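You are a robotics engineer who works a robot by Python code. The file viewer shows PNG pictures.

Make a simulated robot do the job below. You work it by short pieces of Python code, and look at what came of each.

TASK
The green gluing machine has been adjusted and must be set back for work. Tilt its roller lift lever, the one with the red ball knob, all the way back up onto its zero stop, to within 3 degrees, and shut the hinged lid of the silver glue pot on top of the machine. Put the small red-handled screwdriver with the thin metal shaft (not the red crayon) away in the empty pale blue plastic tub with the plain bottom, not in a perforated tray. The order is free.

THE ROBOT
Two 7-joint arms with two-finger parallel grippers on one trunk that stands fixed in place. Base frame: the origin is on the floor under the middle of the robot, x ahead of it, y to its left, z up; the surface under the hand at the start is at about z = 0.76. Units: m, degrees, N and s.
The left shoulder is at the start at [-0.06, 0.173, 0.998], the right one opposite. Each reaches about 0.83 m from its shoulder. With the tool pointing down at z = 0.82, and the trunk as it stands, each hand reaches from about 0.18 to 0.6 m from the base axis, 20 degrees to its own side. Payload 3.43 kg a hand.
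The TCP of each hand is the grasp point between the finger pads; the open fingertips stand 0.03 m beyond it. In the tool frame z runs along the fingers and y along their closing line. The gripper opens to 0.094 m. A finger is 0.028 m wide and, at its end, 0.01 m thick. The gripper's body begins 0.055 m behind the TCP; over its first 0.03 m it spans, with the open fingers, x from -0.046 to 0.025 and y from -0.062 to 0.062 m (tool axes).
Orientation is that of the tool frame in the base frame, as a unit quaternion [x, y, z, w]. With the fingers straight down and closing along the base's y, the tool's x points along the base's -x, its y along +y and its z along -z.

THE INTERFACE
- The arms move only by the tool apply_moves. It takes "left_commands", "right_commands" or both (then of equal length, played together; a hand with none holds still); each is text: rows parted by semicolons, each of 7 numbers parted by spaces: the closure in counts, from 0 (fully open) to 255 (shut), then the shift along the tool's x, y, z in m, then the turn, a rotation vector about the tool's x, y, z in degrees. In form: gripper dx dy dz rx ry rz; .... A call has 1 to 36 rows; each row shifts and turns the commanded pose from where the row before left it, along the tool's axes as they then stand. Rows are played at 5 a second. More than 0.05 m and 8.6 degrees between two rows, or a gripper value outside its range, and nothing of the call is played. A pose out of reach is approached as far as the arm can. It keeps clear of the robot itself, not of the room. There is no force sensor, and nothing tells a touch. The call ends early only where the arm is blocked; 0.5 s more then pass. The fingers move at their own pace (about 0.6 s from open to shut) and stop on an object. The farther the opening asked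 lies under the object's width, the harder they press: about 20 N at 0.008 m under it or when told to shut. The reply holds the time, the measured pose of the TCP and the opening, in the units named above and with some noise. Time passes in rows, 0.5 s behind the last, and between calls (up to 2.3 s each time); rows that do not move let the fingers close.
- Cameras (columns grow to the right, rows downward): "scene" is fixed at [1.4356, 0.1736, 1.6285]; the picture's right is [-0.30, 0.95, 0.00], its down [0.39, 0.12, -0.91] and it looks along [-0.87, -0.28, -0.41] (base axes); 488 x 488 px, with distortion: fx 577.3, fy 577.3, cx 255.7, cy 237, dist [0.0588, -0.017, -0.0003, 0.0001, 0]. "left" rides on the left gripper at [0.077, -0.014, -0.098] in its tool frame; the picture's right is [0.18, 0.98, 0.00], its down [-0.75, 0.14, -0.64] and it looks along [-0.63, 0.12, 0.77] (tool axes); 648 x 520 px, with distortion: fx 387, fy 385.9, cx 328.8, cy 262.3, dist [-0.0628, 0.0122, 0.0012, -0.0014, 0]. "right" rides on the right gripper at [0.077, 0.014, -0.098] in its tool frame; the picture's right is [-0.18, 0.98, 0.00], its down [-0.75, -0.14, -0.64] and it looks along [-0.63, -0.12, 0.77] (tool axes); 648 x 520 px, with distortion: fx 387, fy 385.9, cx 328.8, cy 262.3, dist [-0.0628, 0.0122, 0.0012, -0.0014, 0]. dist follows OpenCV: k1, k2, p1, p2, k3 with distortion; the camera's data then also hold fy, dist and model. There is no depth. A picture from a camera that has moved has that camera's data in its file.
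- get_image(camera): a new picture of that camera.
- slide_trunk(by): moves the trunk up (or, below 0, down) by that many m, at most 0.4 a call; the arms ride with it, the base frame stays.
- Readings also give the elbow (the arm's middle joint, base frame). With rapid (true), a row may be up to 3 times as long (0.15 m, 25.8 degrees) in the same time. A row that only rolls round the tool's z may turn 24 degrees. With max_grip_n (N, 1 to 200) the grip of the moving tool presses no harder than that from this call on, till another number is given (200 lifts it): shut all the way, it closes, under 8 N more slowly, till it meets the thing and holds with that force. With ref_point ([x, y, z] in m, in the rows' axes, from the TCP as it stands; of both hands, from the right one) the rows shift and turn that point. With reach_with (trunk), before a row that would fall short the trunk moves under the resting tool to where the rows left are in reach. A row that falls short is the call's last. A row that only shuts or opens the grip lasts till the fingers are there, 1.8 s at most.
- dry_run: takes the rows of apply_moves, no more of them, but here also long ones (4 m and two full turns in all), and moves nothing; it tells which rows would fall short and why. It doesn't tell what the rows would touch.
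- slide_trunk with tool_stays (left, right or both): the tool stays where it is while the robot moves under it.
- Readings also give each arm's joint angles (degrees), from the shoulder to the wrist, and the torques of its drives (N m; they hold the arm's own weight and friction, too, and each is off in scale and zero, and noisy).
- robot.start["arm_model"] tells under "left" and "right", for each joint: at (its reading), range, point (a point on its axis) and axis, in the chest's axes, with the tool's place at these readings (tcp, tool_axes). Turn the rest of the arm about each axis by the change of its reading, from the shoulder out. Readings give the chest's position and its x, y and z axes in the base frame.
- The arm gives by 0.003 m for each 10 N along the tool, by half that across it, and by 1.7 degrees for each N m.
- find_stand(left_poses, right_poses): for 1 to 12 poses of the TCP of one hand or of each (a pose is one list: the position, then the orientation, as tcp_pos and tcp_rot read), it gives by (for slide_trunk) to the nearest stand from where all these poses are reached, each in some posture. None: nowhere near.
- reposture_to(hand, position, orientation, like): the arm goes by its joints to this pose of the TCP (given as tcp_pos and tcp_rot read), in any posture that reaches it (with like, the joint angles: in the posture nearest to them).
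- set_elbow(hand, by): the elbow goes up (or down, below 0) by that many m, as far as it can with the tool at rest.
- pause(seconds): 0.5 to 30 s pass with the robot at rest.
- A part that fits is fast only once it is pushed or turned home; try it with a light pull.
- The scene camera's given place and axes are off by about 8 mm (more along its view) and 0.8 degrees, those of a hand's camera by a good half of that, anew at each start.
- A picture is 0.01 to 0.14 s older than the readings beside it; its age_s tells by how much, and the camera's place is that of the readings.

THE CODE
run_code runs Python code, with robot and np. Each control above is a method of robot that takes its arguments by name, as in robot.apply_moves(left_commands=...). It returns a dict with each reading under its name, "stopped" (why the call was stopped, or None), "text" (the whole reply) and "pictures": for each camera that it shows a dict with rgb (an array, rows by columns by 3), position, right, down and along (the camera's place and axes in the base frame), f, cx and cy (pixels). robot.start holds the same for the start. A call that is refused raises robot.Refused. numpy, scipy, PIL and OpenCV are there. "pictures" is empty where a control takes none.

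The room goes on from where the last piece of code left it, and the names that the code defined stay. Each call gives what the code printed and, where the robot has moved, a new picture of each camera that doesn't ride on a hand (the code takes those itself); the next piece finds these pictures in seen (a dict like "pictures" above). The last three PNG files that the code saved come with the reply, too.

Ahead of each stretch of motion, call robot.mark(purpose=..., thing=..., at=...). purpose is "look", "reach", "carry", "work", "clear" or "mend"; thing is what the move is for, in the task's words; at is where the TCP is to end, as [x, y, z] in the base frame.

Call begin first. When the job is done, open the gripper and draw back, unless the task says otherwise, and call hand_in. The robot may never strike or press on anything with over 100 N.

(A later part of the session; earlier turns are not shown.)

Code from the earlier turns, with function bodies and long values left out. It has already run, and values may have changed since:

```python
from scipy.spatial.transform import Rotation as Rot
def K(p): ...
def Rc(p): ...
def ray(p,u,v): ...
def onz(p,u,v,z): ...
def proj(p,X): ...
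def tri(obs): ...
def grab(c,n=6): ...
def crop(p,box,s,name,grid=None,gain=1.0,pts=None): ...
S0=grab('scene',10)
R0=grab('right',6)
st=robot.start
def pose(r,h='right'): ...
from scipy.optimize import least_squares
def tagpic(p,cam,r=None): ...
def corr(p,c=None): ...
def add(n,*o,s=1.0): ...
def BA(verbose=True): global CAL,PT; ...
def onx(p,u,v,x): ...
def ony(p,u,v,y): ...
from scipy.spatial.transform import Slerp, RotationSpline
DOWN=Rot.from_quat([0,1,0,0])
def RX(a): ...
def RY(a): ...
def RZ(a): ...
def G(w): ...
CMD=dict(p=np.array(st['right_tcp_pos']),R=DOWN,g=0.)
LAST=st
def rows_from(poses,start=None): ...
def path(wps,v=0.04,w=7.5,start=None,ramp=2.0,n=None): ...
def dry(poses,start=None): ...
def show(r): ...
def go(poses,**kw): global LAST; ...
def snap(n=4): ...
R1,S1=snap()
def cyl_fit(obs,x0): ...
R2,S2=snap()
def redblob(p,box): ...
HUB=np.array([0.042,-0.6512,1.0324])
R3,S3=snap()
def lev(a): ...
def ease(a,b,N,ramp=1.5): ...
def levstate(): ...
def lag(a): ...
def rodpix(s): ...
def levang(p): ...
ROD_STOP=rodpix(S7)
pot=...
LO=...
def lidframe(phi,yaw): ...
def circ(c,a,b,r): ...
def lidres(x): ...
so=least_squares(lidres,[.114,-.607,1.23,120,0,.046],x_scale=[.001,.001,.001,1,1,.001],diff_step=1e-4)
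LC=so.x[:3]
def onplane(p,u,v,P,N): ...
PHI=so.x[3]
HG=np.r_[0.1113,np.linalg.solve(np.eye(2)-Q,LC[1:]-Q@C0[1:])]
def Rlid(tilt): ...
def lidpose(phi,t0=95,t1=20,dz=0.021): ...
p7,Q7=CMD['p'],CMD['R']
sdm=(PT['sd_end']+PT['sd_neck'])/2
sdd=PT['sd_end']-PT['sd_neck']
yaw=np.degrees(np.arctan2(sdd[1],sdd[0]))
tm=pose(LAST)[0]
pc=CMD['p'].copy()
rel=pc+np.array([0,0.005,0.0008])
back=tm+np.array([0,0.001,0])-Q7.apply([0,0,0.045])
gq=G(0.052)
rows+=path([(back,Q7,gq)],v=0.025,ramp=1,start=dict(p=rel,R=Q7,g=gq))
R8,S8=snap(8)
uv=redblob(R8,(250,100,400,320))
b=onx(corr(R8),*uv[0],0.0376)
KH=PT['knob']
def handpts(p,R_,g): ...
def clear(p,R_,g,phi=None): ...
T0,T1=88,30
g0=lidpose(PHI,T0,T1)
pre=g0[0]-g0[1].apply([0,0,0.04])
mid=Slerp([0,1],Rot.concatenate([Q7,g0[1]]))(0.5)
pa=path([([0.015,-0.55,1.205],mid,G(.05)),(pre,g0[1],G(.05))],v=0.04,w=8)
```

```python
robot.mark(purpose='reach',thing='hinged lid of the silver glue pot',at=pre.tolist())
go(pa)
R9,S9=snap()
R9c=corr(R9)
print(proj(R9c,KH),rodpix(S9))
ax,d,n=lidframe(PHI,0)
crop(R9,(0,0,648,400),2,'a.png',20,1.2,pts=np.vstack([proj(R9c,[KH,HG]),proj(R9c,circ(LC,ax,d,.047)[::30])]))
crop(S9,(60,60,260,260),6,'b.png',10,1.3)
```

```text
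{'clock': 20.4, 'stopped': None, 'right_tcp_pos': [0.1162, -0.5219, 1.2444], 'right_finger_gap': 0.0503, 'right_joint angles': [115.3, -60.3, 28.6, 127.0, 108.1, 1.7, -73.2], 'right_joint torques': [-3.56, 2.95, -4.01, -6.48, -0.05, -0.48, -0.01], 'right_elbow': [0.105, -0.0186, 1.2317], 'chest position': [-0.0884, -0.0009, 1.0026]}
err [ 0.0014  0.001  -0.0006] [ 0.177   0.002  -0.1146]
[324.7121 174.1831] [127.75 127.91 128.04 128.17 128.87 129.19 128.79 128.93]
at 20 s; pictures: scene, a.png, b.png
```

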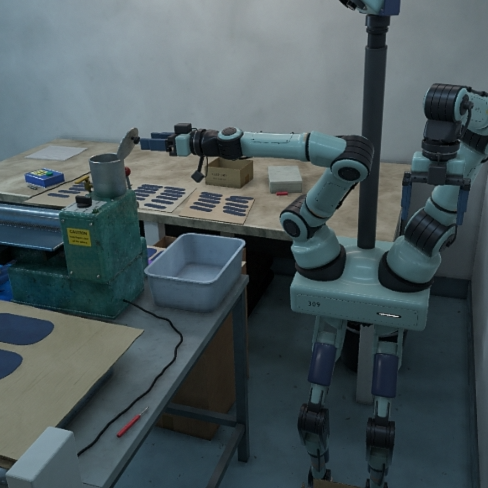

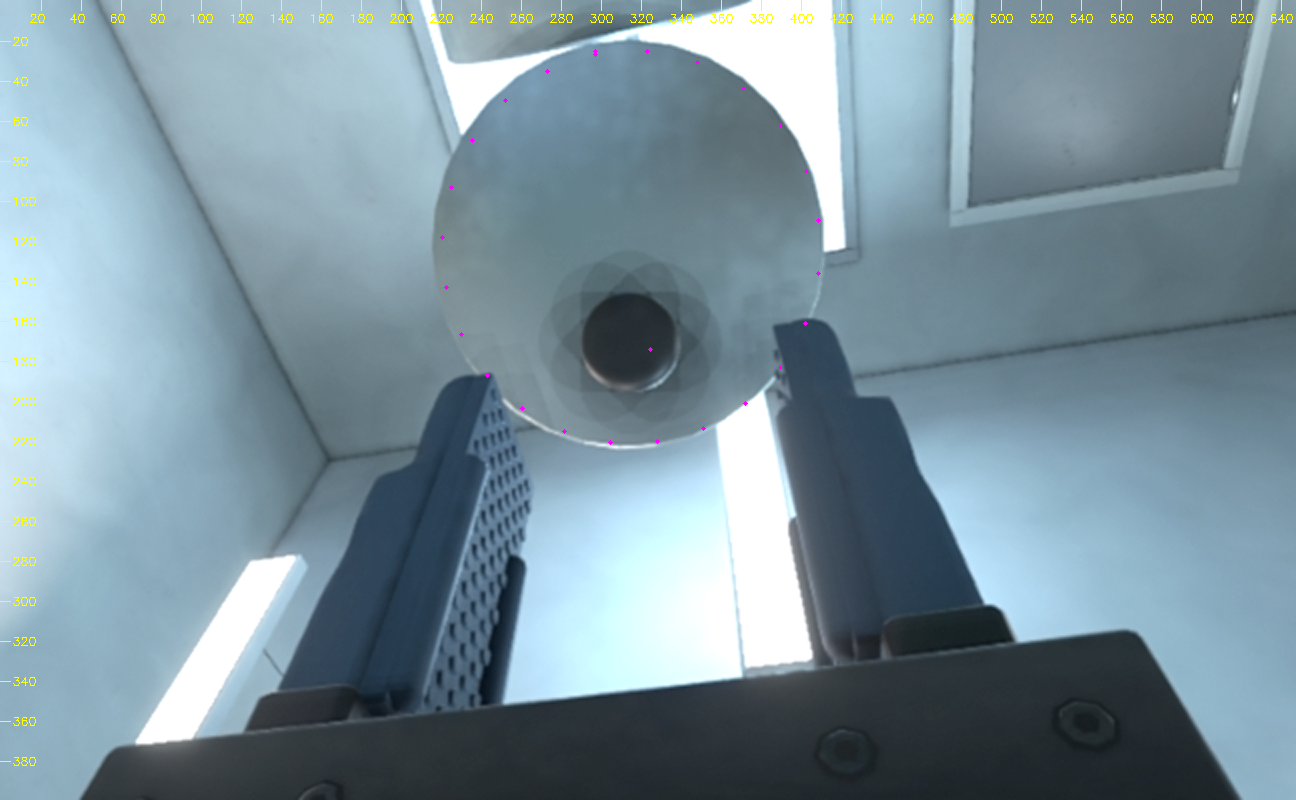

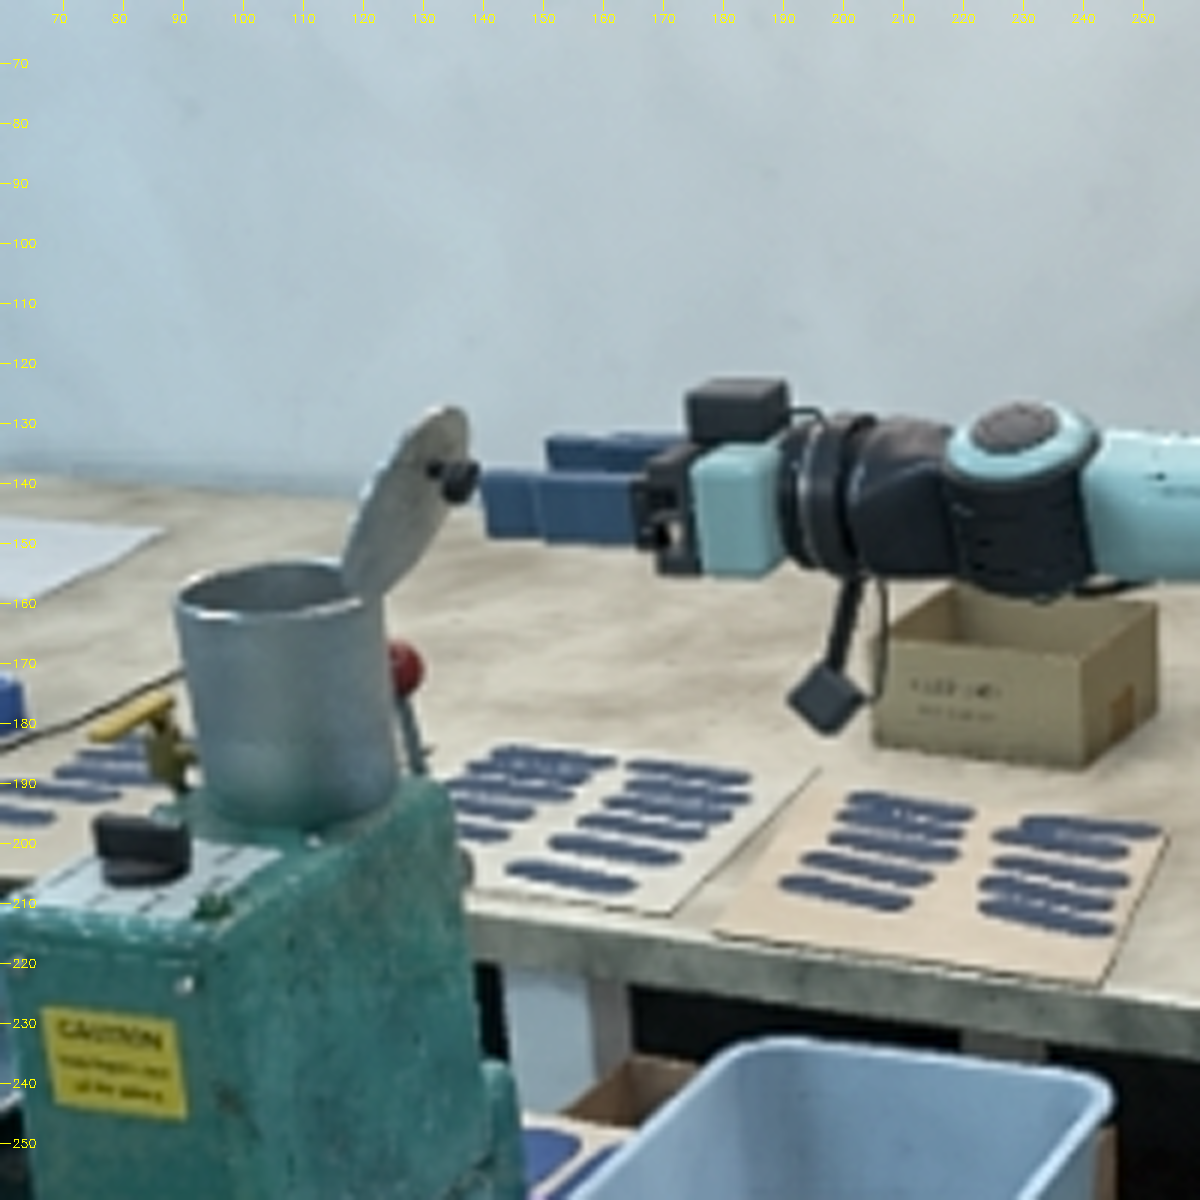

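```python
add('knob',(R9,314.7,170),s=0.8)
BA()
KH=PT['knob'];Sc=corr(S0);R1c=corr(R1);R2c=corr(R2);R3c=corr(R3);R8c=corr(R8);R9c=corr(R9)
LO=[(Sc,LO[0][1],.7),(R1c,LO[1][1],.8),(R2c,LO[2][1],1.5),
    (R9c,[(216,120),(222,86),(250,43.5),(315,19.5),(375,42),(411,120),(407,155),(315,223),(260,207)],1.0),
    (R8c,[(486,273),(505,283),(525,298.5),(545,315)],1.0)]
so=least_squares(lidres,so.x,x_scale=[.001,.001,.001,1,1,.001],diff_step=1e-4)
print(so.x,np.round(so.fun,1))
LC=so.x[:3];PHI=so.x[3];ax,d,n=lidframe(PHI,0)
print('knob rel',(KH-LC)@ax,(KH-LC)@d,(KH-LC)@n,'bottom',LC-d*so.x[5])
pot,res=cyl_fit([(Sc,89.3,163),(Sc,93,191),(R1c,276,196),(R1c,283,250),(R1c,289.5,303),(R1c,165,195),(R2c,140.5,190),(R2c,190,111),(R2c,268,226),(R3c,113,228),(R3c,170,132),(R8c,319,325),(R8c,275,200),(R8c,403,150),(R9c,222.5,25)],[.115,-.685,.05])
print(pot,res)
print('rim',onx(R1c,289.5,307,pot[0]),ony(R9c,223.5,29,pot[1]+.012),onx(R8c,321,328,pot[0]))
for zc in (1.1885,1.19,1.1915):
    C0=np.array([LC[0],pot[1],zc]);Q=RX(-PHI).as_matrix()[1:,1:]
    print(zc,np.linalg.solve(np.eye(2)-Q,LC[1:]-Q@C0[1:]))
```

```text
scene [-0.0042 -0.0063 -0.0004] [-0.3788 -0.2982  0.8997] hand [ 0.0014  0.0006 -0.0002] [ 0.1281  0.0055 -0.1515]
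ball [ 0.0382 -0.5812  1.0982] [[-0.1, 0.3], [-0.2, -0.3], [-0.0, 0.3]]
card [ 0.393  -0.4597  0.8543] [[-0.1, -0.4], [-0.6, 1.2], [-0.4, -0.2], [0.8, 0.0]]
knob [ 0.1105 -0.5854  1.2412] [[0.3, 0.2], [-0.4, -0.3], [-0.0, 0.5]]
lamp [ 0.2501 -0.6469  1.0897] [[-0.2, -0.1], [0.5, 0.1], [-0.2, -0.3]]
mb [ 0.2468 -0.6349  0.7701] [[0.3, 0.2], [-0.2, 0.1]]
plug [ 0.1992 -0.6311  0.7994] [[-0.5, -0.2], [0.2, -0.2]]
rag [ 0.4025 -0.6218  0.7698] [[-0.2, 0.3], [0.1, -0.2]]
rust [ 0.0595 -0.6907  1.055 ] [[0.1, 1.2], [0.2, -0.1], [-0.2, 0.1], [-0.4, -0.6]]
screwA [ 0.0743 -0.7339  1.0883] [[-0.7, 0.3], [0.1, -1.3], [0.4, 0.4]]
sd_end [ 0.6401 -0.3976  0.7661] [[-0.5, -0.1], [0.5, -0.3]]
sd_neck [ 0.5757 -0.3854  0.7651] [[-0.4, -0.1], [0.3, -0.1]]
known [[0.5, -0.0], [0.5, -0.1], [0.2, -0.3], [-0.2, -0.3], [5.1, 0.4], [4.5, -1.8], [0.3, -1.5], [0.8, -0.5], [-0.3, 0.1], [0.1, 0.4]]
[  0.11    -0.6108   1.2289 115.6558   1.9934   0.0481] [ 0.6 -1.3 -0.9  0.4  0.3 -0.4 -0.6  1.   1.3  1.   1.7  2.  -3.2 -3.
 -3.  -3.1 -2.9 -1.5 -0.6  0.5 -0.9 -0.8 -0.5 -1.1 -2.6  0.3  0.8  1.6
  1.1  0.8  0.3  1.7 -0.9 -0.4  0.4  4.3  4.9  4.9]
knob rel 0.0004851974900004081 0.022055141221668306 0.017583987566123525 bottom [ 0.11   -0.6316  1.1856]
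[ 0.1111 -0.6839  0.0448] [-0.      0.0009 -0.0007 -0.      0.0003 -0.0015  0.001  -0.0008  0.0014
  0.0005 -0.0004  0.0005 -0.001  -0.0018  0.0017]
rim [ 0.1111 -0.638   1.1874] [ 0.0661 -0.6719  1.1839] [ 0.1111 -0.7331  1.1855]
1.1885 [-0.6346  1.1857]
1.19 [-0.6351  1.1865]
1.1915 [-0.6356  1.1872]
at 20 s; pictures: none, as the robot has not moved
```

```python
HG=np.array([0.1105,-0.635,1.1865])
g0=lidpose(PHI,T0,T1,0.022)
pg=g0[0]+np.array([-0.0005,0,0.0003])
pa=path([(pg,g0[1],G(0.036))],v=0.018,ramp=1.5)+[(pg,g0[1],255)]
r=dry(pa+[lidpose(f,T0,T1,0.022) for f in ease(PHI,0,16)])
if 'every row' in r['text']:
    robot.mark(purpose='reach',thing='hinged lid of the silver glue pot',at=pg.tolist())
    go(pa,max_grip_n=8)
    R10,S10=snap()
    crop(R10,(0,0,648,400),2,'a.png',20,1.2,pts=proj(corr(R10),[KH,HG]))
    crop(S10,(80,100,200,200),10,'b.png',10,1.3)
```

```text
21 rows: every row is in reach
{'clock': 22.7, 'stopped': None, 'right_tcp_pos': [0.1115, -0.5636, 1.2408], 'right_finger_gap': 0.0216, 'right_joint angles': [128.9, -58.0, 30.2, 123.6, 115.9, 12.8, -76.9], 'right_joint torques': [-1.95, 3.95, -5.65, -4.77, 0.32, -0.85, 0.01], 'right_elbow': [0.1522, -0.0673, 1.2185], 'chest position': [-0.0881, -0.0008, 1.0023]}
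err [ 0.0015 -0.0002 -0.0014] [0.2354 0.0483 0.5167]
at 23 s; pictures: scene, a.png, b.png
```

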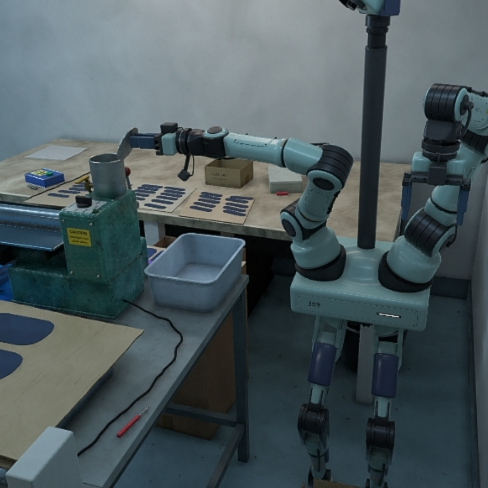

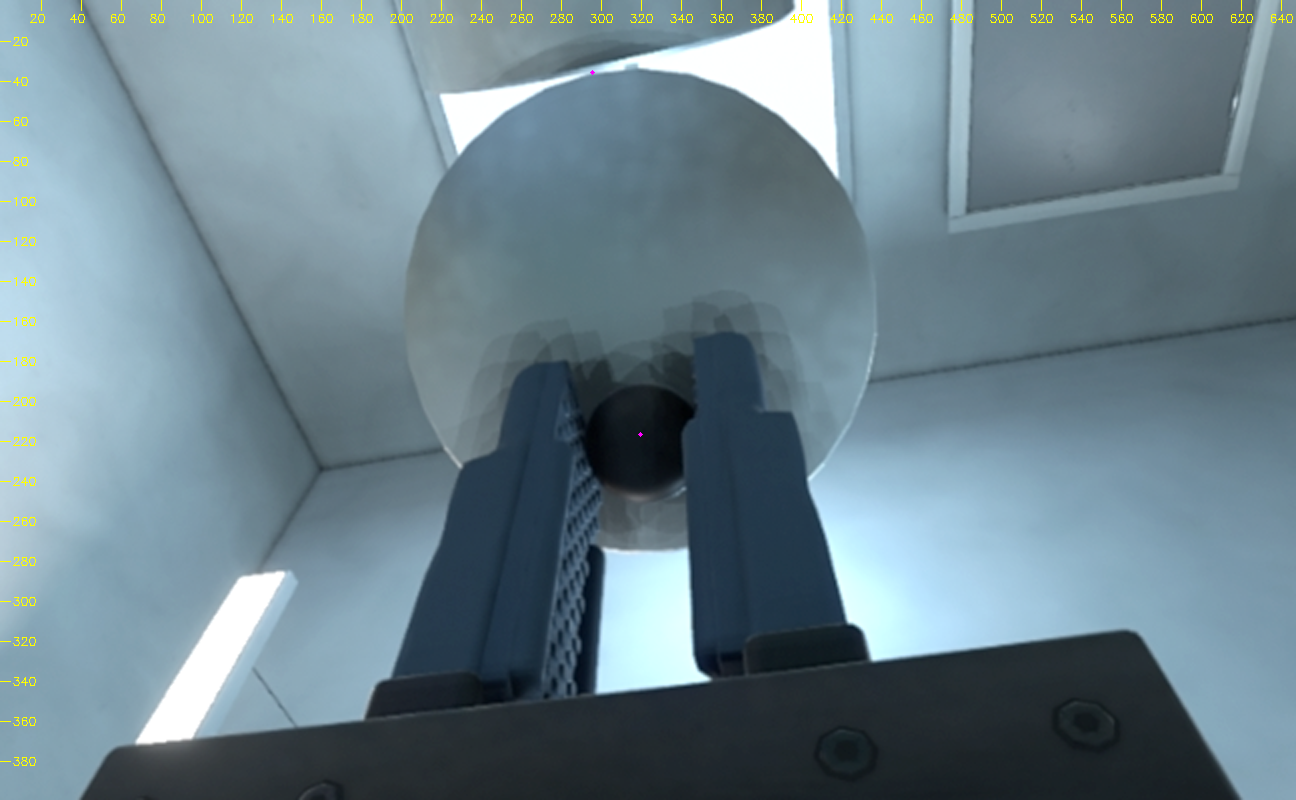

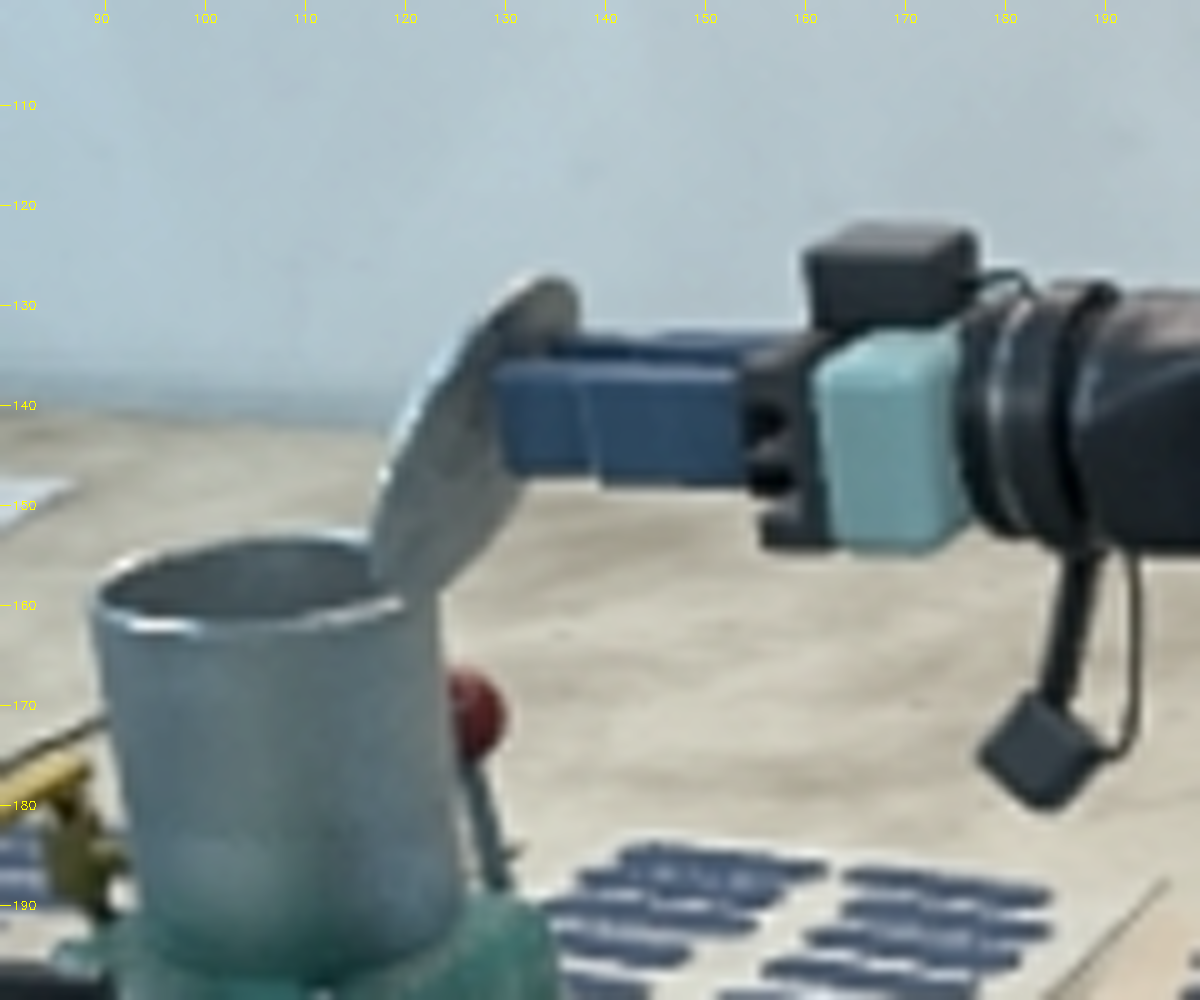

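```python
arc=[lidpose(f,T0,T1,0.022) for f in ease(PHI,0.5,17,2.5)]
arc=[(p+[-0.0005,0,0.0003],Q_,g) for p,Q_,g in arc]
r=dry(arc)
if 'every row' in r['text']:
    robot.mark(purpose='work',thing='hinged lid of the silver glue pot',at=arc[-1][0].tolist())
    go(arc)
    R11,S11=snap()
    kc=HG+RX(PHI).apply(KH-HG)
    crop(R11,(0,0,648,400),2,'a.png',20,1.2,pts=proj(corr(R11),[kc,HG]))
    crop(S11,(70,100,190,200),10,'b.png',10,1.3)
```

```text
17 rows: every row is in reach
{'clock': 27.2, 'stopped': None, 'right_tcp_pos': [0.1123, -0.6927, 1.2269], 'right_finger_gap': 0.0216, 'right_joint angles': [85.5, 7.5, 26.1, 40.5, 162.0, -83.5, -156.6], 'right_joint torques': [1.72, -12.65, -0.57, -5.83, -0.95, 0.36, 0.01], 'right_elbow': [0.0047, -0.3517, 1.2641], 'chest position': [-0.0879, -0.0005, 1.0029]}
err [ 0.0023  0.0018 -0.0005] [ 0.2522 -0.3129  0.0846]
at 27 s; pictures: scene, a.png, b.png
```

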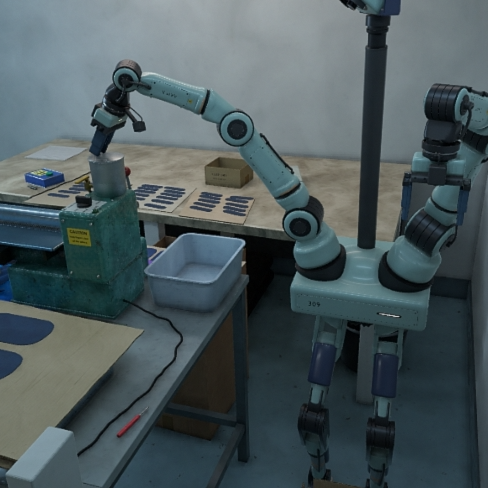

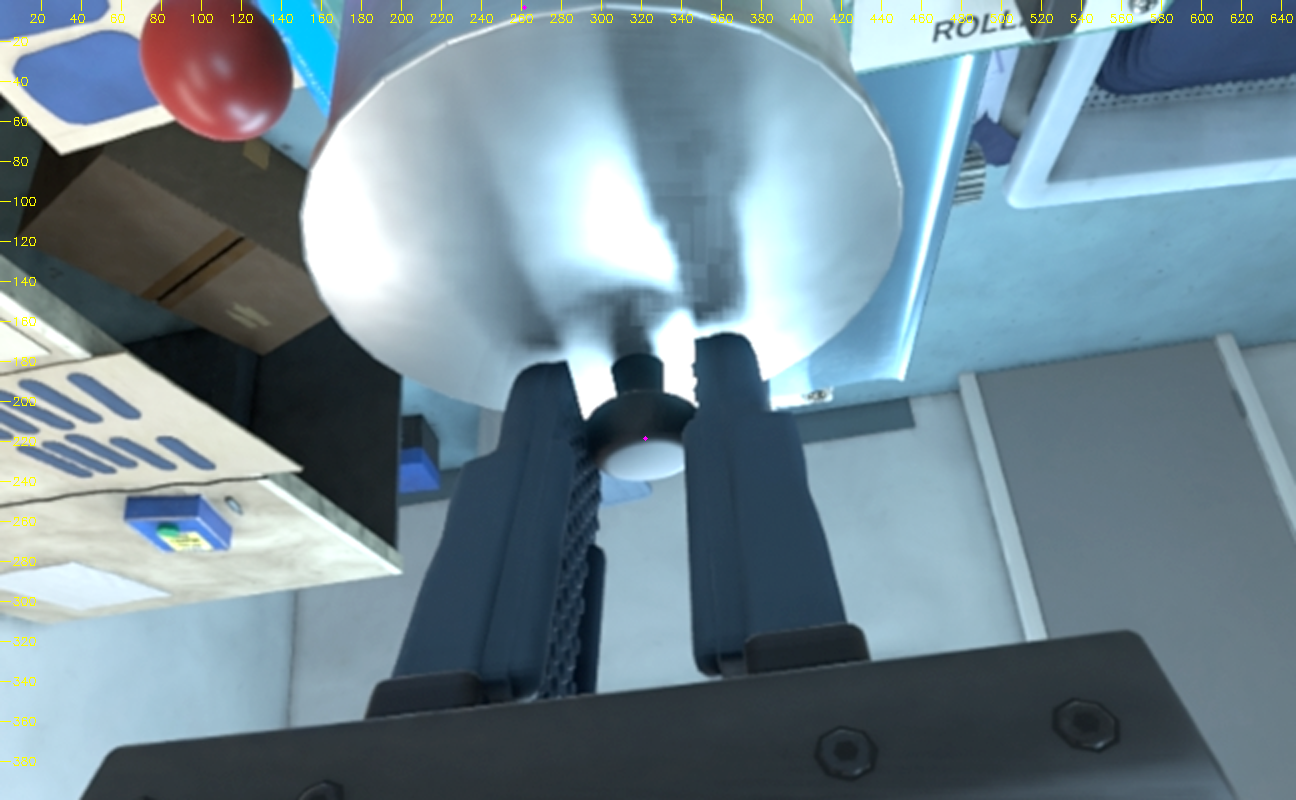

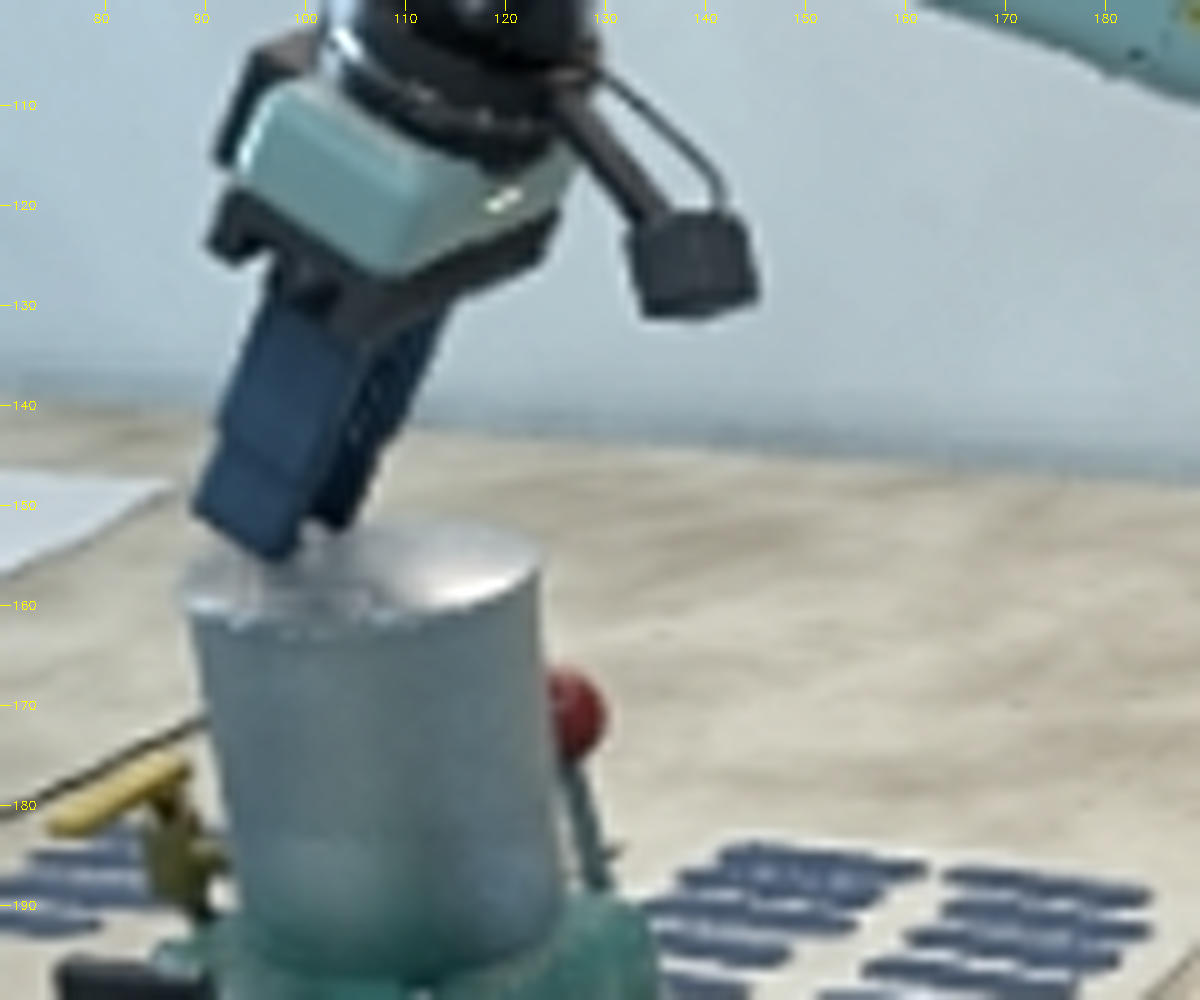

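```python
R11c=corr(R11)
LO_open=LO
LO=[(R11c,[(150,108),(153,85),(165,59),(190,38),(225,21),(310,2),(360,8),(400,29),(437,64),(450,96),(446,128),(425,160),(400,179),(200,187),(170,160)],1.0),
    (corr(S11),[(87.8,159),(92,161.3),(100,162),(110,161.2),(118,159),(123.2,155.5),(118,152.3),(110,151.5)],0.7)]
def f2(x): return lidres([x[0],x[1],x[2],x[3],0,0.048])
s2=least_squares(f2,[.111,-.684,1.19,0.5],x_scale=[.001,.001,.001,1],diff_step=1e-4);print(s2.x,np.round(s2.fun,1))
S11b=tagpic(grab('scene',10),'scene')
crop(S11b,(80,140,135,175),22,'a.png',5,1.3)
crop(S0,(80,140,135,175),22,'b.png',5,1.3)
# forward kinematics
AM=st['arm_model']['right']
def fk(q,chest=None):
    r=LAST;P=[np.array(x) for x in AM['point']];A=[np.array(x) for x in AM['axis']]
    T=np.eye(3);o=np.zeros(3);pts=[];axs=[]
    for i in range(7):
        pi=T@P[i]+o;ai=T@A[i];pts.append(pi);axs.append(ai)
        Ri=Rot.from_rotvec(ai/np.linalg.norm(ai)*np.radians(q[i]-AM['at'][i])).as_matrix()
        T=Ri@T;o=Ri@(o-pi)+pi
    C=np.array(r['chest axes']).T;c=np.array(r['chest position'])
    return c+C@(T@np.array(AM['tcp'])+o),C@T@np.array(AM['tool_axes']).T,np.array([c+C@x for x in pts]),np.array([C@a for a in axs])
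print(fk(LAST['right_joint angles'])[:2],pose(LAST))
```

```text
[ 0.11   -0.6823  1.189   0.1221] [-0.9  0.8  3.1  0.5 -2.4  0.5  1.6 -2.1 -1.5  0.9  1.4  0.9 -0.3  0.2
 -2.   0.9  0.9  0.5  0.1 -0.7 -1.9 -0.6 -0.1]
(array([ 0.1129, -0.6941,  1.2263]), array([[ 0.0003,  0.9999,  0.0056],
       [ 0.8665,  0.0025, -0.4992],
       [-0.4991,  0.0049, -0.8665]])) (array([ 0.1123, -0.6927,  1.2269]), array([[ 0.0015,  1.    ,  0.0055],
       [ 0.866 ,  0.0015, -0.5   ],
       [-0.5   ,  0.0055, -0.866 ]]))
at 27 s; pictures: a.png, b.png
```

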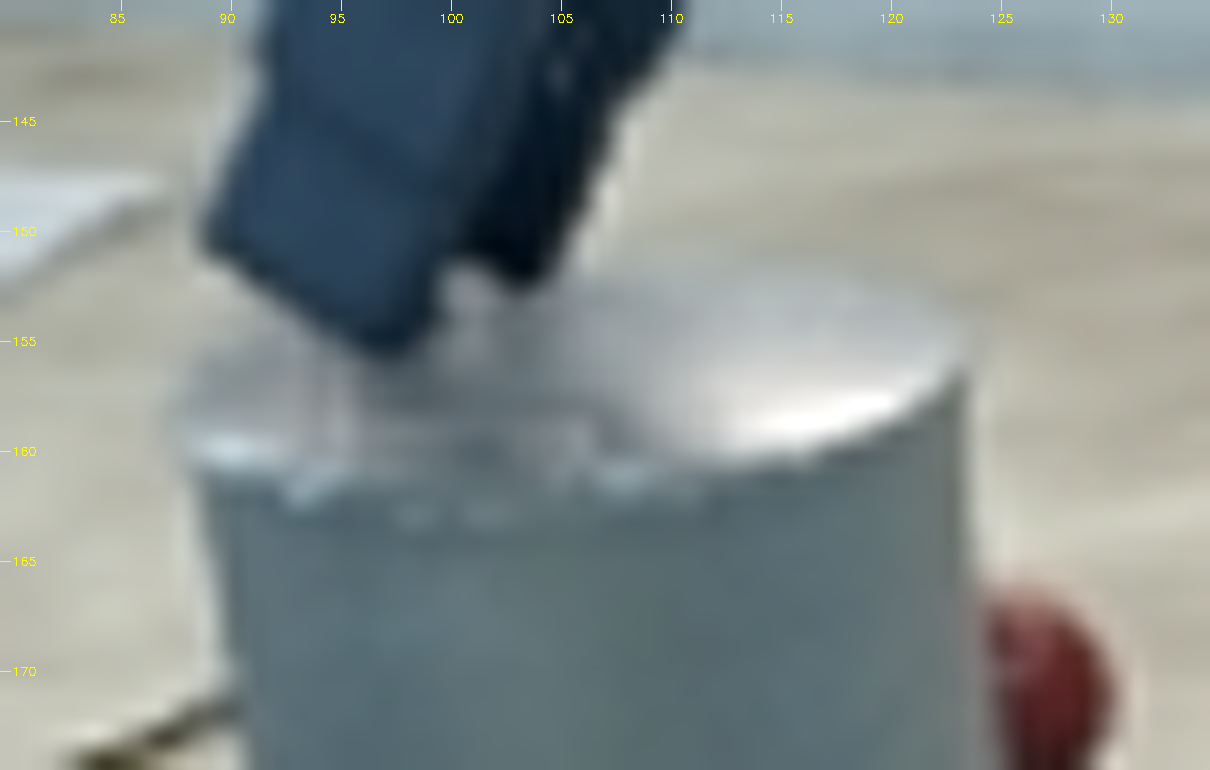

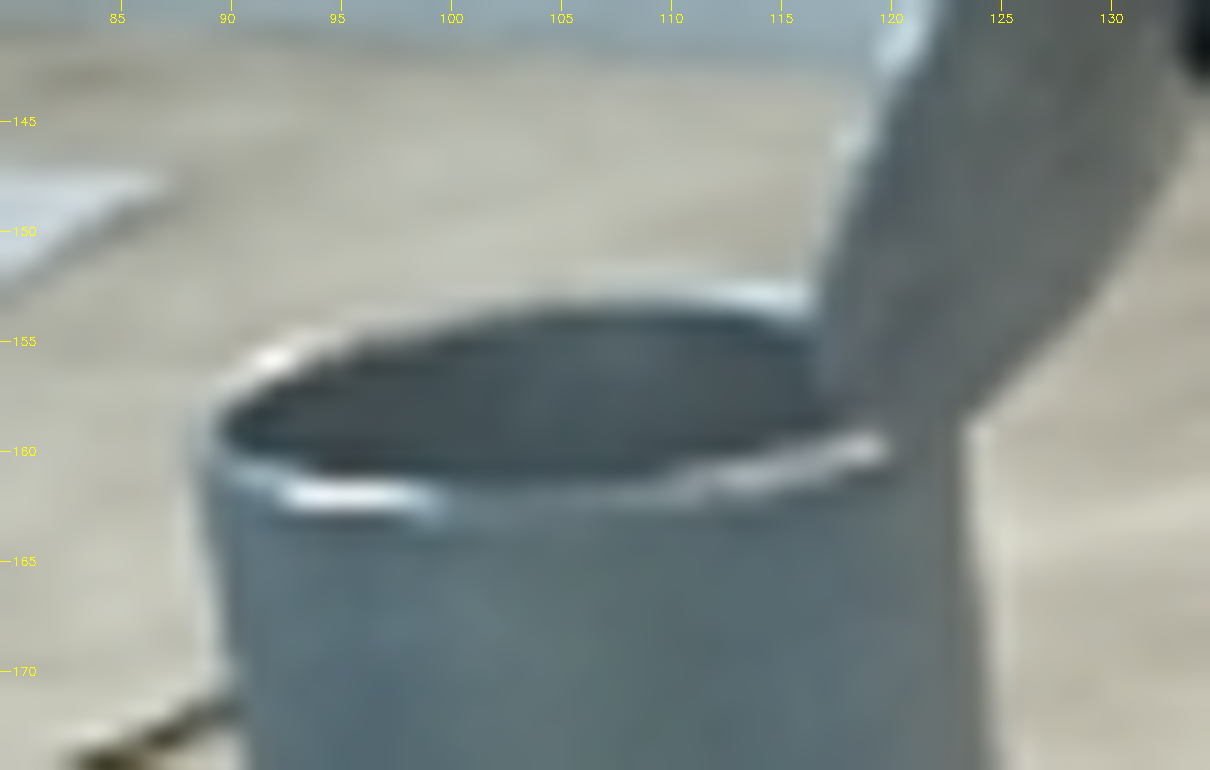

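```python
sdE,sdN=PT['sd_end'],PT['sd_neck'];sdd=sdE-sdN;yaw=np.degrees(np.arctan2(sdd[1],sdd[0]))
PITCH=33
Rg=RZ(yaw)*RY(-PITCH)*DOWN
gp=sdN+0.45*sdd
corner=np.array([0.014,0,0.03])
pgs=np.array([gp[0],gp[1],0.761])-RZ(yaw).apply([0.002,0,0])-Rg.apply(corner)
print(pgs)
pres=pgs+np.array([-0.045,0.008,0.085])
p11,Q11=CMD['p'].copy(),CMD['R']
up=p11+np.array([0.005,0.03,0.035])
sl=Slerp([0,1],Rot.concatenate([Q11,Rg]))
ptub=np.array([0.06,-0.475,0.795])
def seq(w): return [(np.array(a,float),b,0) for a,b in w]
W=[(up,Q11),([0.25,-0.56,1.24],sl(0.3)),([0.42,-0.45,1.08],sl(0.7)),(pres,Rg),(pgs,Rg),(pgs+[-0.05,0,0.1],Rg),([0.3,-0.42,0.96],Rg),([0.07,-0.475,0.93],Rg),(ptub,Rg)]
dry(seq(W))
lo=np.array(AM['range'])[:,0];hi=np.array(AM['range'])[:,1]
def ik(p,R_,q0,wt=0.002):
    q0=np.array(q0,float)
    def f(q):
        t,M,_,_=fk(q);return np.r_[(t-p)*100,(Rot.from_matrix(M)*R_.inv()).as_rotvec()*20,(q-q0)*wt]
    s=least_squares(f,np.clip(q0,lo+1,hi-1),bounds=(lo,hi));return s.x,np.linalg.norm(s.fun[:6])
q=np.array(LAST['right_joint angles'])
for p,R_ in W:
    q,e=ik(np.array(p),R_,q);print(np.round(q),round(e,3))
print('unflipped')
q=np.array([30,0,0,70,0,50,0.])
for p,R_ in W[3:]:
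    q,e=ik(np.array(p),R_,q);print(np.round(q),round(e,3),fk(q)[2][3])
```

```text
[ 0.5982 -0.3897  0.7938]
9 rows: right hand would fall short: row 8, 9 (row 8: joint 1, 3, 7 at its end (1 is at the shoulder); short by 0.005 m and 0.0 degrees; another posture of the arm reaches the last pose; with reach_with the robot looks for a place from which the rows are in reach)
[  83.    5.   27.   36.  160.  -90. -156.] 0.001
[  75.   -6.   36.   60.  161.  -77. -157.] 0.001
[  57.    7.   46.   83.  142.  -51. -150.] 0.001
[  37.   39.   37.   74.  120.  -36. -154.] 0.001
[  32.   56.   35.   56.  118.  -35. -159.] 0.001
[  38.   37.   38.   74.  122.  -37. -156.] 0.001
[ -34.  -18.  -56.  123.  138.  -24. -172.] 0.007
[ -34.  -84.  -46.  138.  104.  -73. -172.] 1.526
[ -28.  -33. -104.  139.   67.    8. -149.] 0.008
unflipped
[ 12.  35.  -5.  74. -16.  25.   0.] 0.001 [ 0.1791 -0.3018  1.179 ]
[ 16.  52.  -3.  56. -15.  26.  -2.] 0.001 [ 0.2242 -0.3036  1.0913]
[ 13.  33.  -4.  74. -16.  27.  -1.] 0.001 [ 0.1712 -0.306   1.186 ]
[  8.  -9. -24. 123.  -2.  18. -28.] 0.003 [-0.0363 -0.2954  1.2985]
[  4. -41. -58. 136. -13.  28. -55.] 0.001 [-0.2208 -0.2754  1.2602]
[-25. -41. -98. 139. -22.   4. -61.] 0.001 [-0.2088 -0.3715  1.2072]
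at 27 s; pictures: scene
```

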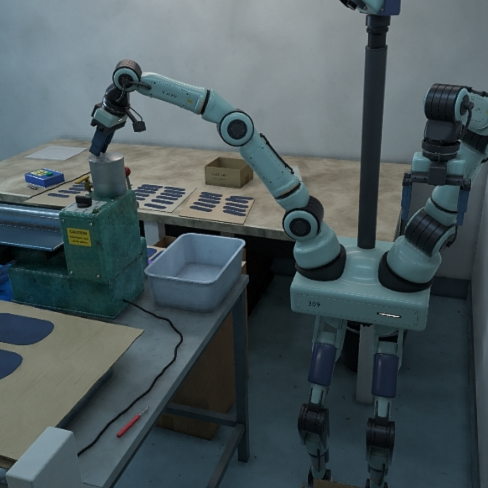

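```python
Rr=corr(R0);Sc=corr(S0)
print('bottom',[onz(Rr,u,v,.764)[:2] for u,v in[(262,165),(282,186),(375,169),(387,155),(212,15),(372,20)]])
for z in(.86,.87,.88):
    print(z,'rim R',[onz(Rr,u,v,z)[:2] for u,v in[(243,210),(275,232),(390,214),(408,190),(172,15),(395,10)]],'S',[onz(Sc,u,v,z)[:2] for u,v in[(155,274.5),(203,281.5),(222,272),(160,257),(210,235)]])
for ty,tp in((-35,33),(-45,33),(-55,33),(-45,25)):
    Rt=RZ(ty)*RY(-tp)*DOWN;s2=Slerp([0,1],Rot.concatenate([Rg,Rt]))
    ptub=np.array([0.06,-0.51,0.797])
    W2=W[:6]+[([0.42,-0.42,0.94],s2(.3)),([0.27,-0.47,0.96],s2(.65)),([0.12,-0.505,0.94],s2(.95)),([0.07,-0.51,0.88],Rt),(ptub,Rt),([0.05,-0.5,0.96],Rt)]
    print(ty,tp);dry(seq(W2))
    q=np.array(LAST['right_joint angles'])
    for i,(p,R_) in enumerate(W2):
        q,e=ik(np.array(p),R_,q)
        if i>5:print('   ',np.round(q),round(e,3))
```

```text
bottom [array([ 0.1024, -0.5759]), array([ 0.1422, -0.5556]), array([ 0.1396, -0.4107]), array([ 0.1203, -0.3908]), array([-0.0983, -0.579 ]), array([-0.0572, -0.3917])]
0.86 rim R [array([ 0.1185, -0.5934]), array([ 0.1611, -0.5611]), array([ 0.1603, -0.4016]), array([ 0.1279, -0.3757]), array([-0.1121, -0.5911]), array([-0.0751, -0.3754])] S [array([ 0.1388, -0.5558]), array([ 0.1399, -0.4082]), array([ 0.0728, -0.3771]), array([ 0.033 , -0.5921]), array([-0.1586, -0.5062])]
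0.87 rim R [array([ 0.1128, -0.5897]), array([ 0.1544, -0.5581]), array([ 0.1537, -0.4023]), array([ 0.1221, -0.3769]), array([-0.1125, -0.5874]), array([-0.0764, -0.3767])] S [array([ 0.1555, -0.5464]), array([ 0.1566, -0.4007]), array([ 0.0904, -0.3701]), array([ 0.0511, -0.5823]), array([-0.138 , -0.4974])]
0.88 rim R [array([ 0.1071, -0.5859]), array([ 0.1478, -0.5551]), array([ 0.1471, -0.4029]), array([ 0.1162, -0.3782]), array([-0.1129, -0.5837]), array([-0.0777, -0.3779])] S [array([ 0.1723, -0.5371]), array([ 0.1733, -0.3933]), array([ 0.108, -0.363]), array([ 0.0692, -0.5725]), array([-0.1175, -0.4887])]
-35 33
12 rows: right hand would fall short: row 11, 12 (row 11: joint 1, 2 at its end (1 is at the shoulder); short by 0.026 m and 0.0 degrees; another posture of the arm reaches the last pose; with reach_with the robot looks for a place from which the rows are in reach)
    [  54.   12.   37.  103.  136.  -24. -156.] 0.001
    [  -4.  -12.  -38.  122.  150.  -18. -172.] 0.01
    [   0.  -33.  -51.  135.  134.  -19. -172.] 0.001
    [  -3.  -32.  -69.  140.  123.   -6. -172.] 0.001
    [ -51.  -14. -130.  141.  123.   24. -172.] 0.013
    [ 50. -26. -30. 137.  39.  27. -81.] 0.008
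-45 33
12 rows: right hand would fall short: row 11, 12 (row 11: joint 1, 2 at its end (1 is at the shoulder); short by 0.018 m and 0.0 degrees; another posture of the arm reaches the last pose; with reach_with the robot looks for a place from which the rows are in reach)
    [  51.   12.   35.  103.  132.  -25. -149.] 0.001
    [  32.  -10.   -5.  123.  159.  -15. -172.] 0.006
    [  19.  -25.  -37.  137.  147.  -11. -172.] 0.002
    [  10.  -21.  -60.  143.  138.    3. -172.] 0.001
    [ -69.  -10. -147.  144.  136.   27. -172.] 0.086
    [ -44.   31. -147.  139.   77.   55. -103.] 0.003
-55 33
12 rows: every row is in reach
    [  49.   12.   33.  103.  128.  -26. -142.] 0.001
    [  46.  -10.   10.  124.  150.  -16. -155.] 0.003
    [  38.  -21.  -19.  138.  152.   -8. -165.] 0.002
    [  33.  -13.  -37.  144.  144.    8. -163.] 0.002
    [  41.   10.  -37.  146.  142.   33. -160.] 0.001
    [  33.  -34.  -32.  141.  148.  -15. -171.] 0.002
-45 25
12 rows: right hand would fall short: row 12 (row 12: joint 1, 3 at its end (1 is at the shoulder); short by 0.008 m and 0.0 degrees; another posture of the arm reaches the last pose; with reach_with the robot looks for a place from which the rows are in reach)
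    [  52.   13.   37.  101.  136.  -28. -153.] 0.001
    [  20.   -8.  -16.  119.  159.  -24. -172.] 0.01
    [  12.  -24.  -40.  132.  148.  -23. -172.] 0.001
    [   4.  -22.  -60.  138.  140.  -11. -172.] 0.001
    [ -50.  -12. -123.  140.  138.   11. -172.] 0.01
    [ -38.   33. -142.  134.   68.   58.  -93.] 0.003
at 27 s; pictures: scene
```

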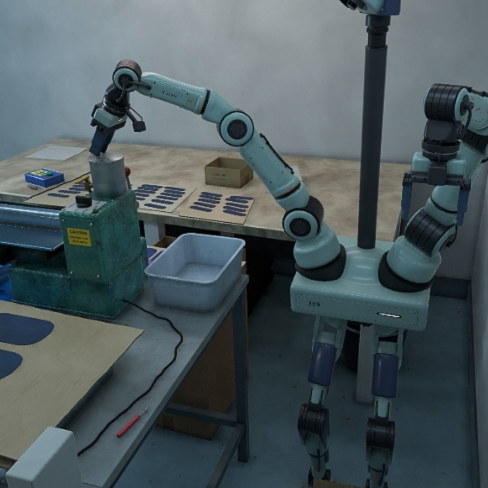

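```python
up=p11+np.array([0.004,0.028,0.04])
qa,e=ik(up,Q11,LAST['right_joint angles']);print(np.round(qa),e)
pres=pgs+np.array([-0.05,0.009,0.095])
qb,e=ik(pres,Rg,[20,30,0,74,-10,30,0]);print(np.round(qb),e,pres)
for s in np.linspace(0,1,15):
    t,M,pts,_=fk(qa+(qb-qa)*s)
    a=up;b=pres;u=np.clip((t-a)@(b-a)/((b-a)@(b-a)),0,1)
    print(round(s,2),t,'z',M[:,2],'dev %.3f'%np.linalg.norm(t-a-u*(b-a)),clear(t,Rot.from_matrix(M),G(.04),0))
for ty,tp in((-10,33),(-25,33),(-40,33),(-25,22),(-40,22)):
    Rt=RZ(ty)*RY(-tp)*DOWN;s2=Slerp([0,1],Rot.concatenate([Rg,Rt]));q=qb;print(ty,tp)
    for p,R_ in [([0.42,-0.42,0.94],s2(.3)),([0.27,-0.46,0.96],s2(.65)),([0.12,-0.49,0.94],s2(.95)),([0.07,-0.495,0.88],Rt),([0.06,-0.495,0.797],Rt)]:
        q,e=ik(np.array(p),R_,q);print('   ',np.round(q),round(e,3),fk(q)[2][3])
dry([(up,Q11,0)])
```

```text
[  81.    8.   27.   31.  158.  -93. -157.] 0.0013545481969331973
[ 12.  33.  -5.  75. -18.  26.   1.] 0.0004025781009171437 [ 0.5482 -0.3807  0.8888]
0.0 [ 0.114  -0.6665  1.2674] z [ 0.0001 -0.5038 -0.8638] dev 0.000 [0.045 0.035 0.047 0.104]
0.07 [ 0.1103 -0.7054  1.2588] z [-0.1248 -0.6213 -0.7736] dev 0.040 [0.036 0.017 0.039 0.101]
0.14 [ 0.1169 -0.7389  1.2568] z [-0.2133 -0.7335 -0.6453] dev 0.073 [0.041 0.033 0.045 0.117]
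0.21 [ 0.1372 -0.7658  1.2595] z [-0.2451 -0.8369 -0.4894] dev 0.102 [0.032 0.044 0.035 0.134]
0.29 [ 0.1733 -0.7843  1.2638] z [-0.2073 -0.9233 -0.3234] dev 0.132 [0.044 0.037 0.046 0.145]
0.36 [ 0.2249 -0.7918  1.2653] z [-0.0977 -0.9807 -0.1692] dev 0.166 [0.059 0.061 0.062 0.169]
0.43 [ 0.2892 -0.7856  1.26  ] z [ 0.0731 -0.9961 -0.0493] dev 0.200 [0.076 0.103 0.078 0.197]
0.5 [ 0.3609 -0.7637  1.244 ] z [ 0.2827 -0.959   0.0174] dev 0.228 [0.116 0.151 0.117 0.234]
0.57 [ 0.4329 -0.7256  1.2154] z [ 0.4996 -0.8661  0.0192] dev 0.244 [0.167 0.204 0.168 0.278]
0.64 [ 0.4972 -0.673   1.1739] z [ 0.6885 -0.7237 -0.046 ] dev 0.243 [0.221 0.26  0.222 0.326]
0.71 [ 0.5469 -0.6099  1.1213] z [ 0.8179 -0.5496 -0.1704] dev 0.222 [0.277 0.319 0.273 0.373]
0.79 [ 0.5769 -0.5424  1.0613] z [ 0.8656 -0.3704 -0.3368] dev 0.182 [0.332 0.378 0.315 0.416]
0.86 [ 0.5853 -0.4775  0.9988] z [ 0.825  -0.2176 -0.5216] dev 0.127 [0.381 0.429 0.348 0.452]
0.93 [ 0.5741 -0.422   0.9395] z [ 0.7062 -0.1209 -0.6976] dev 0.063 [0.417 0.467 0.37  0.479]
1.0 [ 0.5482 -0.3807  0.8888] z [ 0.5352 -0.101  -0.8386] dev 0.000 [0.443 0.493 0.384 0.496]
-10 33
    [ 23.  10.  -1. 102.  -8.  21. -14.] 0.001 [ 0.0658 -0.3146  1.2632]
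    [ 13. -10. -28. 121.  16.  22. -52.] 0.003 [-0.0414 -0.2944  1.2993]
    [  7. -27. -53. 130.  12.  27. -72.] 0.001 [-0.1461 -0.2866  1.2898]
    [ -6. -33. -75. 134.   7.  20. -80.] 0.001 [-0.1831 -0.3165  1.2618]
    [ -27.  -39. -100.  135.    1.    7.  -85.] 0.001 [-0.1998 -0.3763  1.2088]
-25 33
    [ 17.  10.  -6. 102. -15.  20.  -3.] 0.001 [ 0.0677 -0.3095  1.265 ]
    [ 12. -11. -26. 123.  -4.  17. -22.] 0.002 [-0.0468 -0.2927  1.3002]
    [  9. -30. -48. 135.  -9.  18. -37.] 0.001 [-0.1583 -0.2785  1.2888]
    [ -2. -34. -70. 140. -15.   9. -44.] 0.001 [-0.1866 -0.306   1.2655]
    [ -27.  -35. -100.  141.  -18.   -6.  -50.] 0.001 [-0.1803 -0.3729  1.2237]
-40 33
    [ 12.  10. -11. 103. -23.  20.   9.] 0.001 [ 0.0701 -0.3042  1.2664]
    [ 19. -11. -16. 124. -26.  16.   9.] 0.001 [-0.0422 -0.2851  1.3029]
    [ 18. -27. -37. 139. -29.  12.  -1.] 0.001 [-0.1372 -0.2612  1.3008]
    [  8. -25. -61. 144. -34.  -1.  -6.] 0.001 [-0.1393 -0.2901  1.2903]
    [ 33.  13. -51. 145. -58. -42.  23.] 0.002 [ 0.0431 -0.3499  1.2515]
-25 22
    [ 17.  11.  -6.  99. -14.  25.  -3.] 0.001 [ 0.0727 -0.3102  1.2622]
    [ 19.  -8. -18. 118.  -5.  27. -19.] 0.001 [-0.0291 -0.2905  1.2999]
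    [ 18. -22. -38. 129.  -5.  28. -36.] 0.001 [-0.1096 -0.2719  1.3035]
    [  4. -22. -62. 135.  -5.  18. -46.] 0.001 [-0.1235 -0.3007  1.2899]
    [ -32.  -23. -103.  137.  -10.    3.  -49.] 0.002 [-0.1161 -0.3689  1.2512]
-40 22
    [ 14.  11.  -9. 100. -19.  25.   6.] 0.001 [ 0.0744 -0.3063  1.2633]
    [ 19.  -9. -16. 119. -18.  26.   3.] 0.0 [-0.0302 -0.2892  1.3004]
    [ 21. -22. -33. 132. -18.  25.  -9.] 0.001 [-0.1082 -0.2652  1.3058]
    [ 11. -20. -55. 138. -18.  13. -17.] 0.001 [-0.1101 -0.2911  1.2965]
    [ -36.  -16. -107.  140.  -15.   -5.  -25.] 0.004 [-0.0804 -0.3607  1.2628]
1 rows: every row is in reach
at 27 s; pictures: scene
```

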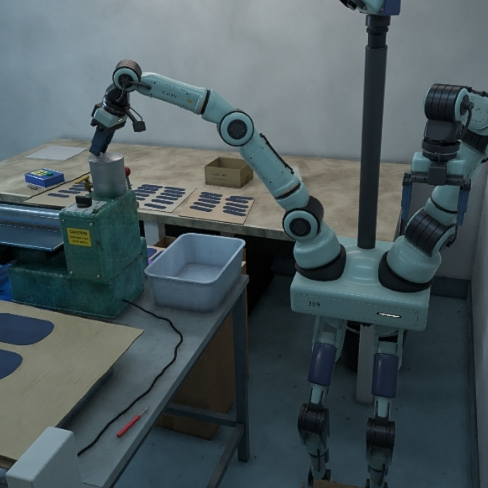

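```python
FL=Rot.from_euler('z',180,degrees=True)
Rg=RZ(yaw)*RY(-PITCH)*DOWN*FL
corner=np.array([-0.014,0,0.03])
pgs=np.array([gp[0],gp[1],0.761])-RZ(yaw).apply([0.002,0,0])-Rg.apply(corner)
pres=pgs+np.array([-0.035,0.0065,0.07])
sl=Slerp([0,1],Rot.concatenate([Q11,Rg]));print(np.degrees((Q11.inv()*Rg).magnitude()))
W=[(up,Q11),([0.25,-0.57,1.24],sl(0.3)),([0.44,-0.45,1.06],sl(0.7)),(pres,Rg),(pgs,Rg),(pgs+[-0.05,0,0.1],Rg)]
for ty,tp in((-30,33),(-45,33),(-55,33),(-55,27),(-65,27)):
    Rt=RZ(ty)*RY(-tp)*DOWN*FL;s2=Slerp([0,1],Rot.concatenate([Rg,Rt]))
    ptub=np.array([0.07,-0.51,0.797])
    W2=W+[([0.42,-0.42,0.94],s2(.3)),([0.27,-0.47,0.95],s2(.65)),([0.12,-0.505,0.93],s2(.95)),([0.075,-0.51,0.88],Rt),(ptub,Rt),([0.07,-0.51,0.95],Rt)]
    print(ty,tp);dry(seq(W2))
    q=np.array(LAST['right_joint angles'])
    for i,(p,R_) in enumerate(W2):
        q,e=ik(np.array(p),R_,q)
        if i>5 or ty==-30:print('   ',np.round(q),round(e,3))
```

```text
114.17023180958202
-30 33
12 rows: right hand would fall short: row 11 (row 11: joint 1, 2 at its end (1 is at the shoulder); short by 0.015 m and 0.0 degrees; another posture of the arm reaches the last pose; with reach_with the robot looks for a place from which the rows are in reach)
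    [  81.    8.   27.   31.  158.  -93. -157.] 0.001
    [  43.   17.   24.   20.  142. -110. -107.] 0.006
    [ 35.  17.  23.  65. 155. -66. -35.] 0.002
    [ 18.  38.   4.  71. 153. -26.   7.] 0.002
    [ 19.  52.   5.  56. 153. -27.   5.] 0.001
    [ 19.  33.   5.  74. 153. -28.   6.] 0.001
    [ 25.  10.   3. 103. 157. -20.   6.] 0.001
    [ -0. -10. -37. 123. 164. -16.  -9.] 0.005
    [  3. -29. -53. 134. 158. -15. -21.] 0.001
    [ -5. -32. -71. 138. 153.  -7. -26.] 0.001
    [ -32.  -30. -104.  139.  154.    9.  -34.] 0.001
    [ 50. -20. -29. 134.  46.  29.  89.] 0.009
-45 33
12 rows: every row is in reach
    [ 20.  10.  -2. 103. 149. -21.  18.] 0.001
    [ 24.  -9. -12. 124. 153. -14.  14.] 0.001
    [ 20. -23. -38. 138. 151.  -8.   4.] 0.001
    [  9. -20. -59. 142. 146.   3.   1.] 0.001
    [ 31.  13. -50. 143. 127.  38.  26.] 0.002
    [ 74. -21.  -6. 138.  59.  24.  94.] 0.007
-55 33
12 rows: every row is in reach
    [ 17.  10.  -4. 103. 144. -21.  26.] 0.002
    [ 28.  -8.  -7. 124. 136. -16.  37.] 0.002
    [ 33. -20. -24. 139. 134.  -7.  32.] 0.001
    [ 42. -12. -29. 144. 136.   9.  26.] 0.001
    [ 44.   9. -32. 145. 146.  32.  17.] 0.001
    [ 33. -28. -31. 140. 151. -12.  10.] 0.002
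-55 27
12 rows: every row is in reach
    [ 18.  11.  -2. 102. 148. -24.  22.] 0.001
    [ 26.  -7.  -9. 121. 148. -21.  26.] 0.0
    [ 29. -19. -27. 135. 149. -16.  18.] 0.001
    [ 23. -15. -43. 140. 148.  -3.  14.] 0.001
    [ 35.   8. -40. 142. 136.  22.  29.] 0.002
    [ 25. -28. -35. 135. 146. -22.  15.] 0.001
-65 27
12 rows: every row is in reach
    [ 16.  11.  -4. 102. 144. -24.  29.] 0.002
    [ 25.  -7.  -8. 121. 138. -23.  42.] 0.001
    [ 34. -18. -20. 135. 137. -17.  41.] 0.0
    [ 48. -11. -18. 141. 134.  -2.  42.] 0.002
    [ 41.   7. -29. 142. 159.  18.  17.] 0.003
    [ 45. -24. -18. 136. 158. -19.  16.] 0.001
at 27 s; pictures: scene
```

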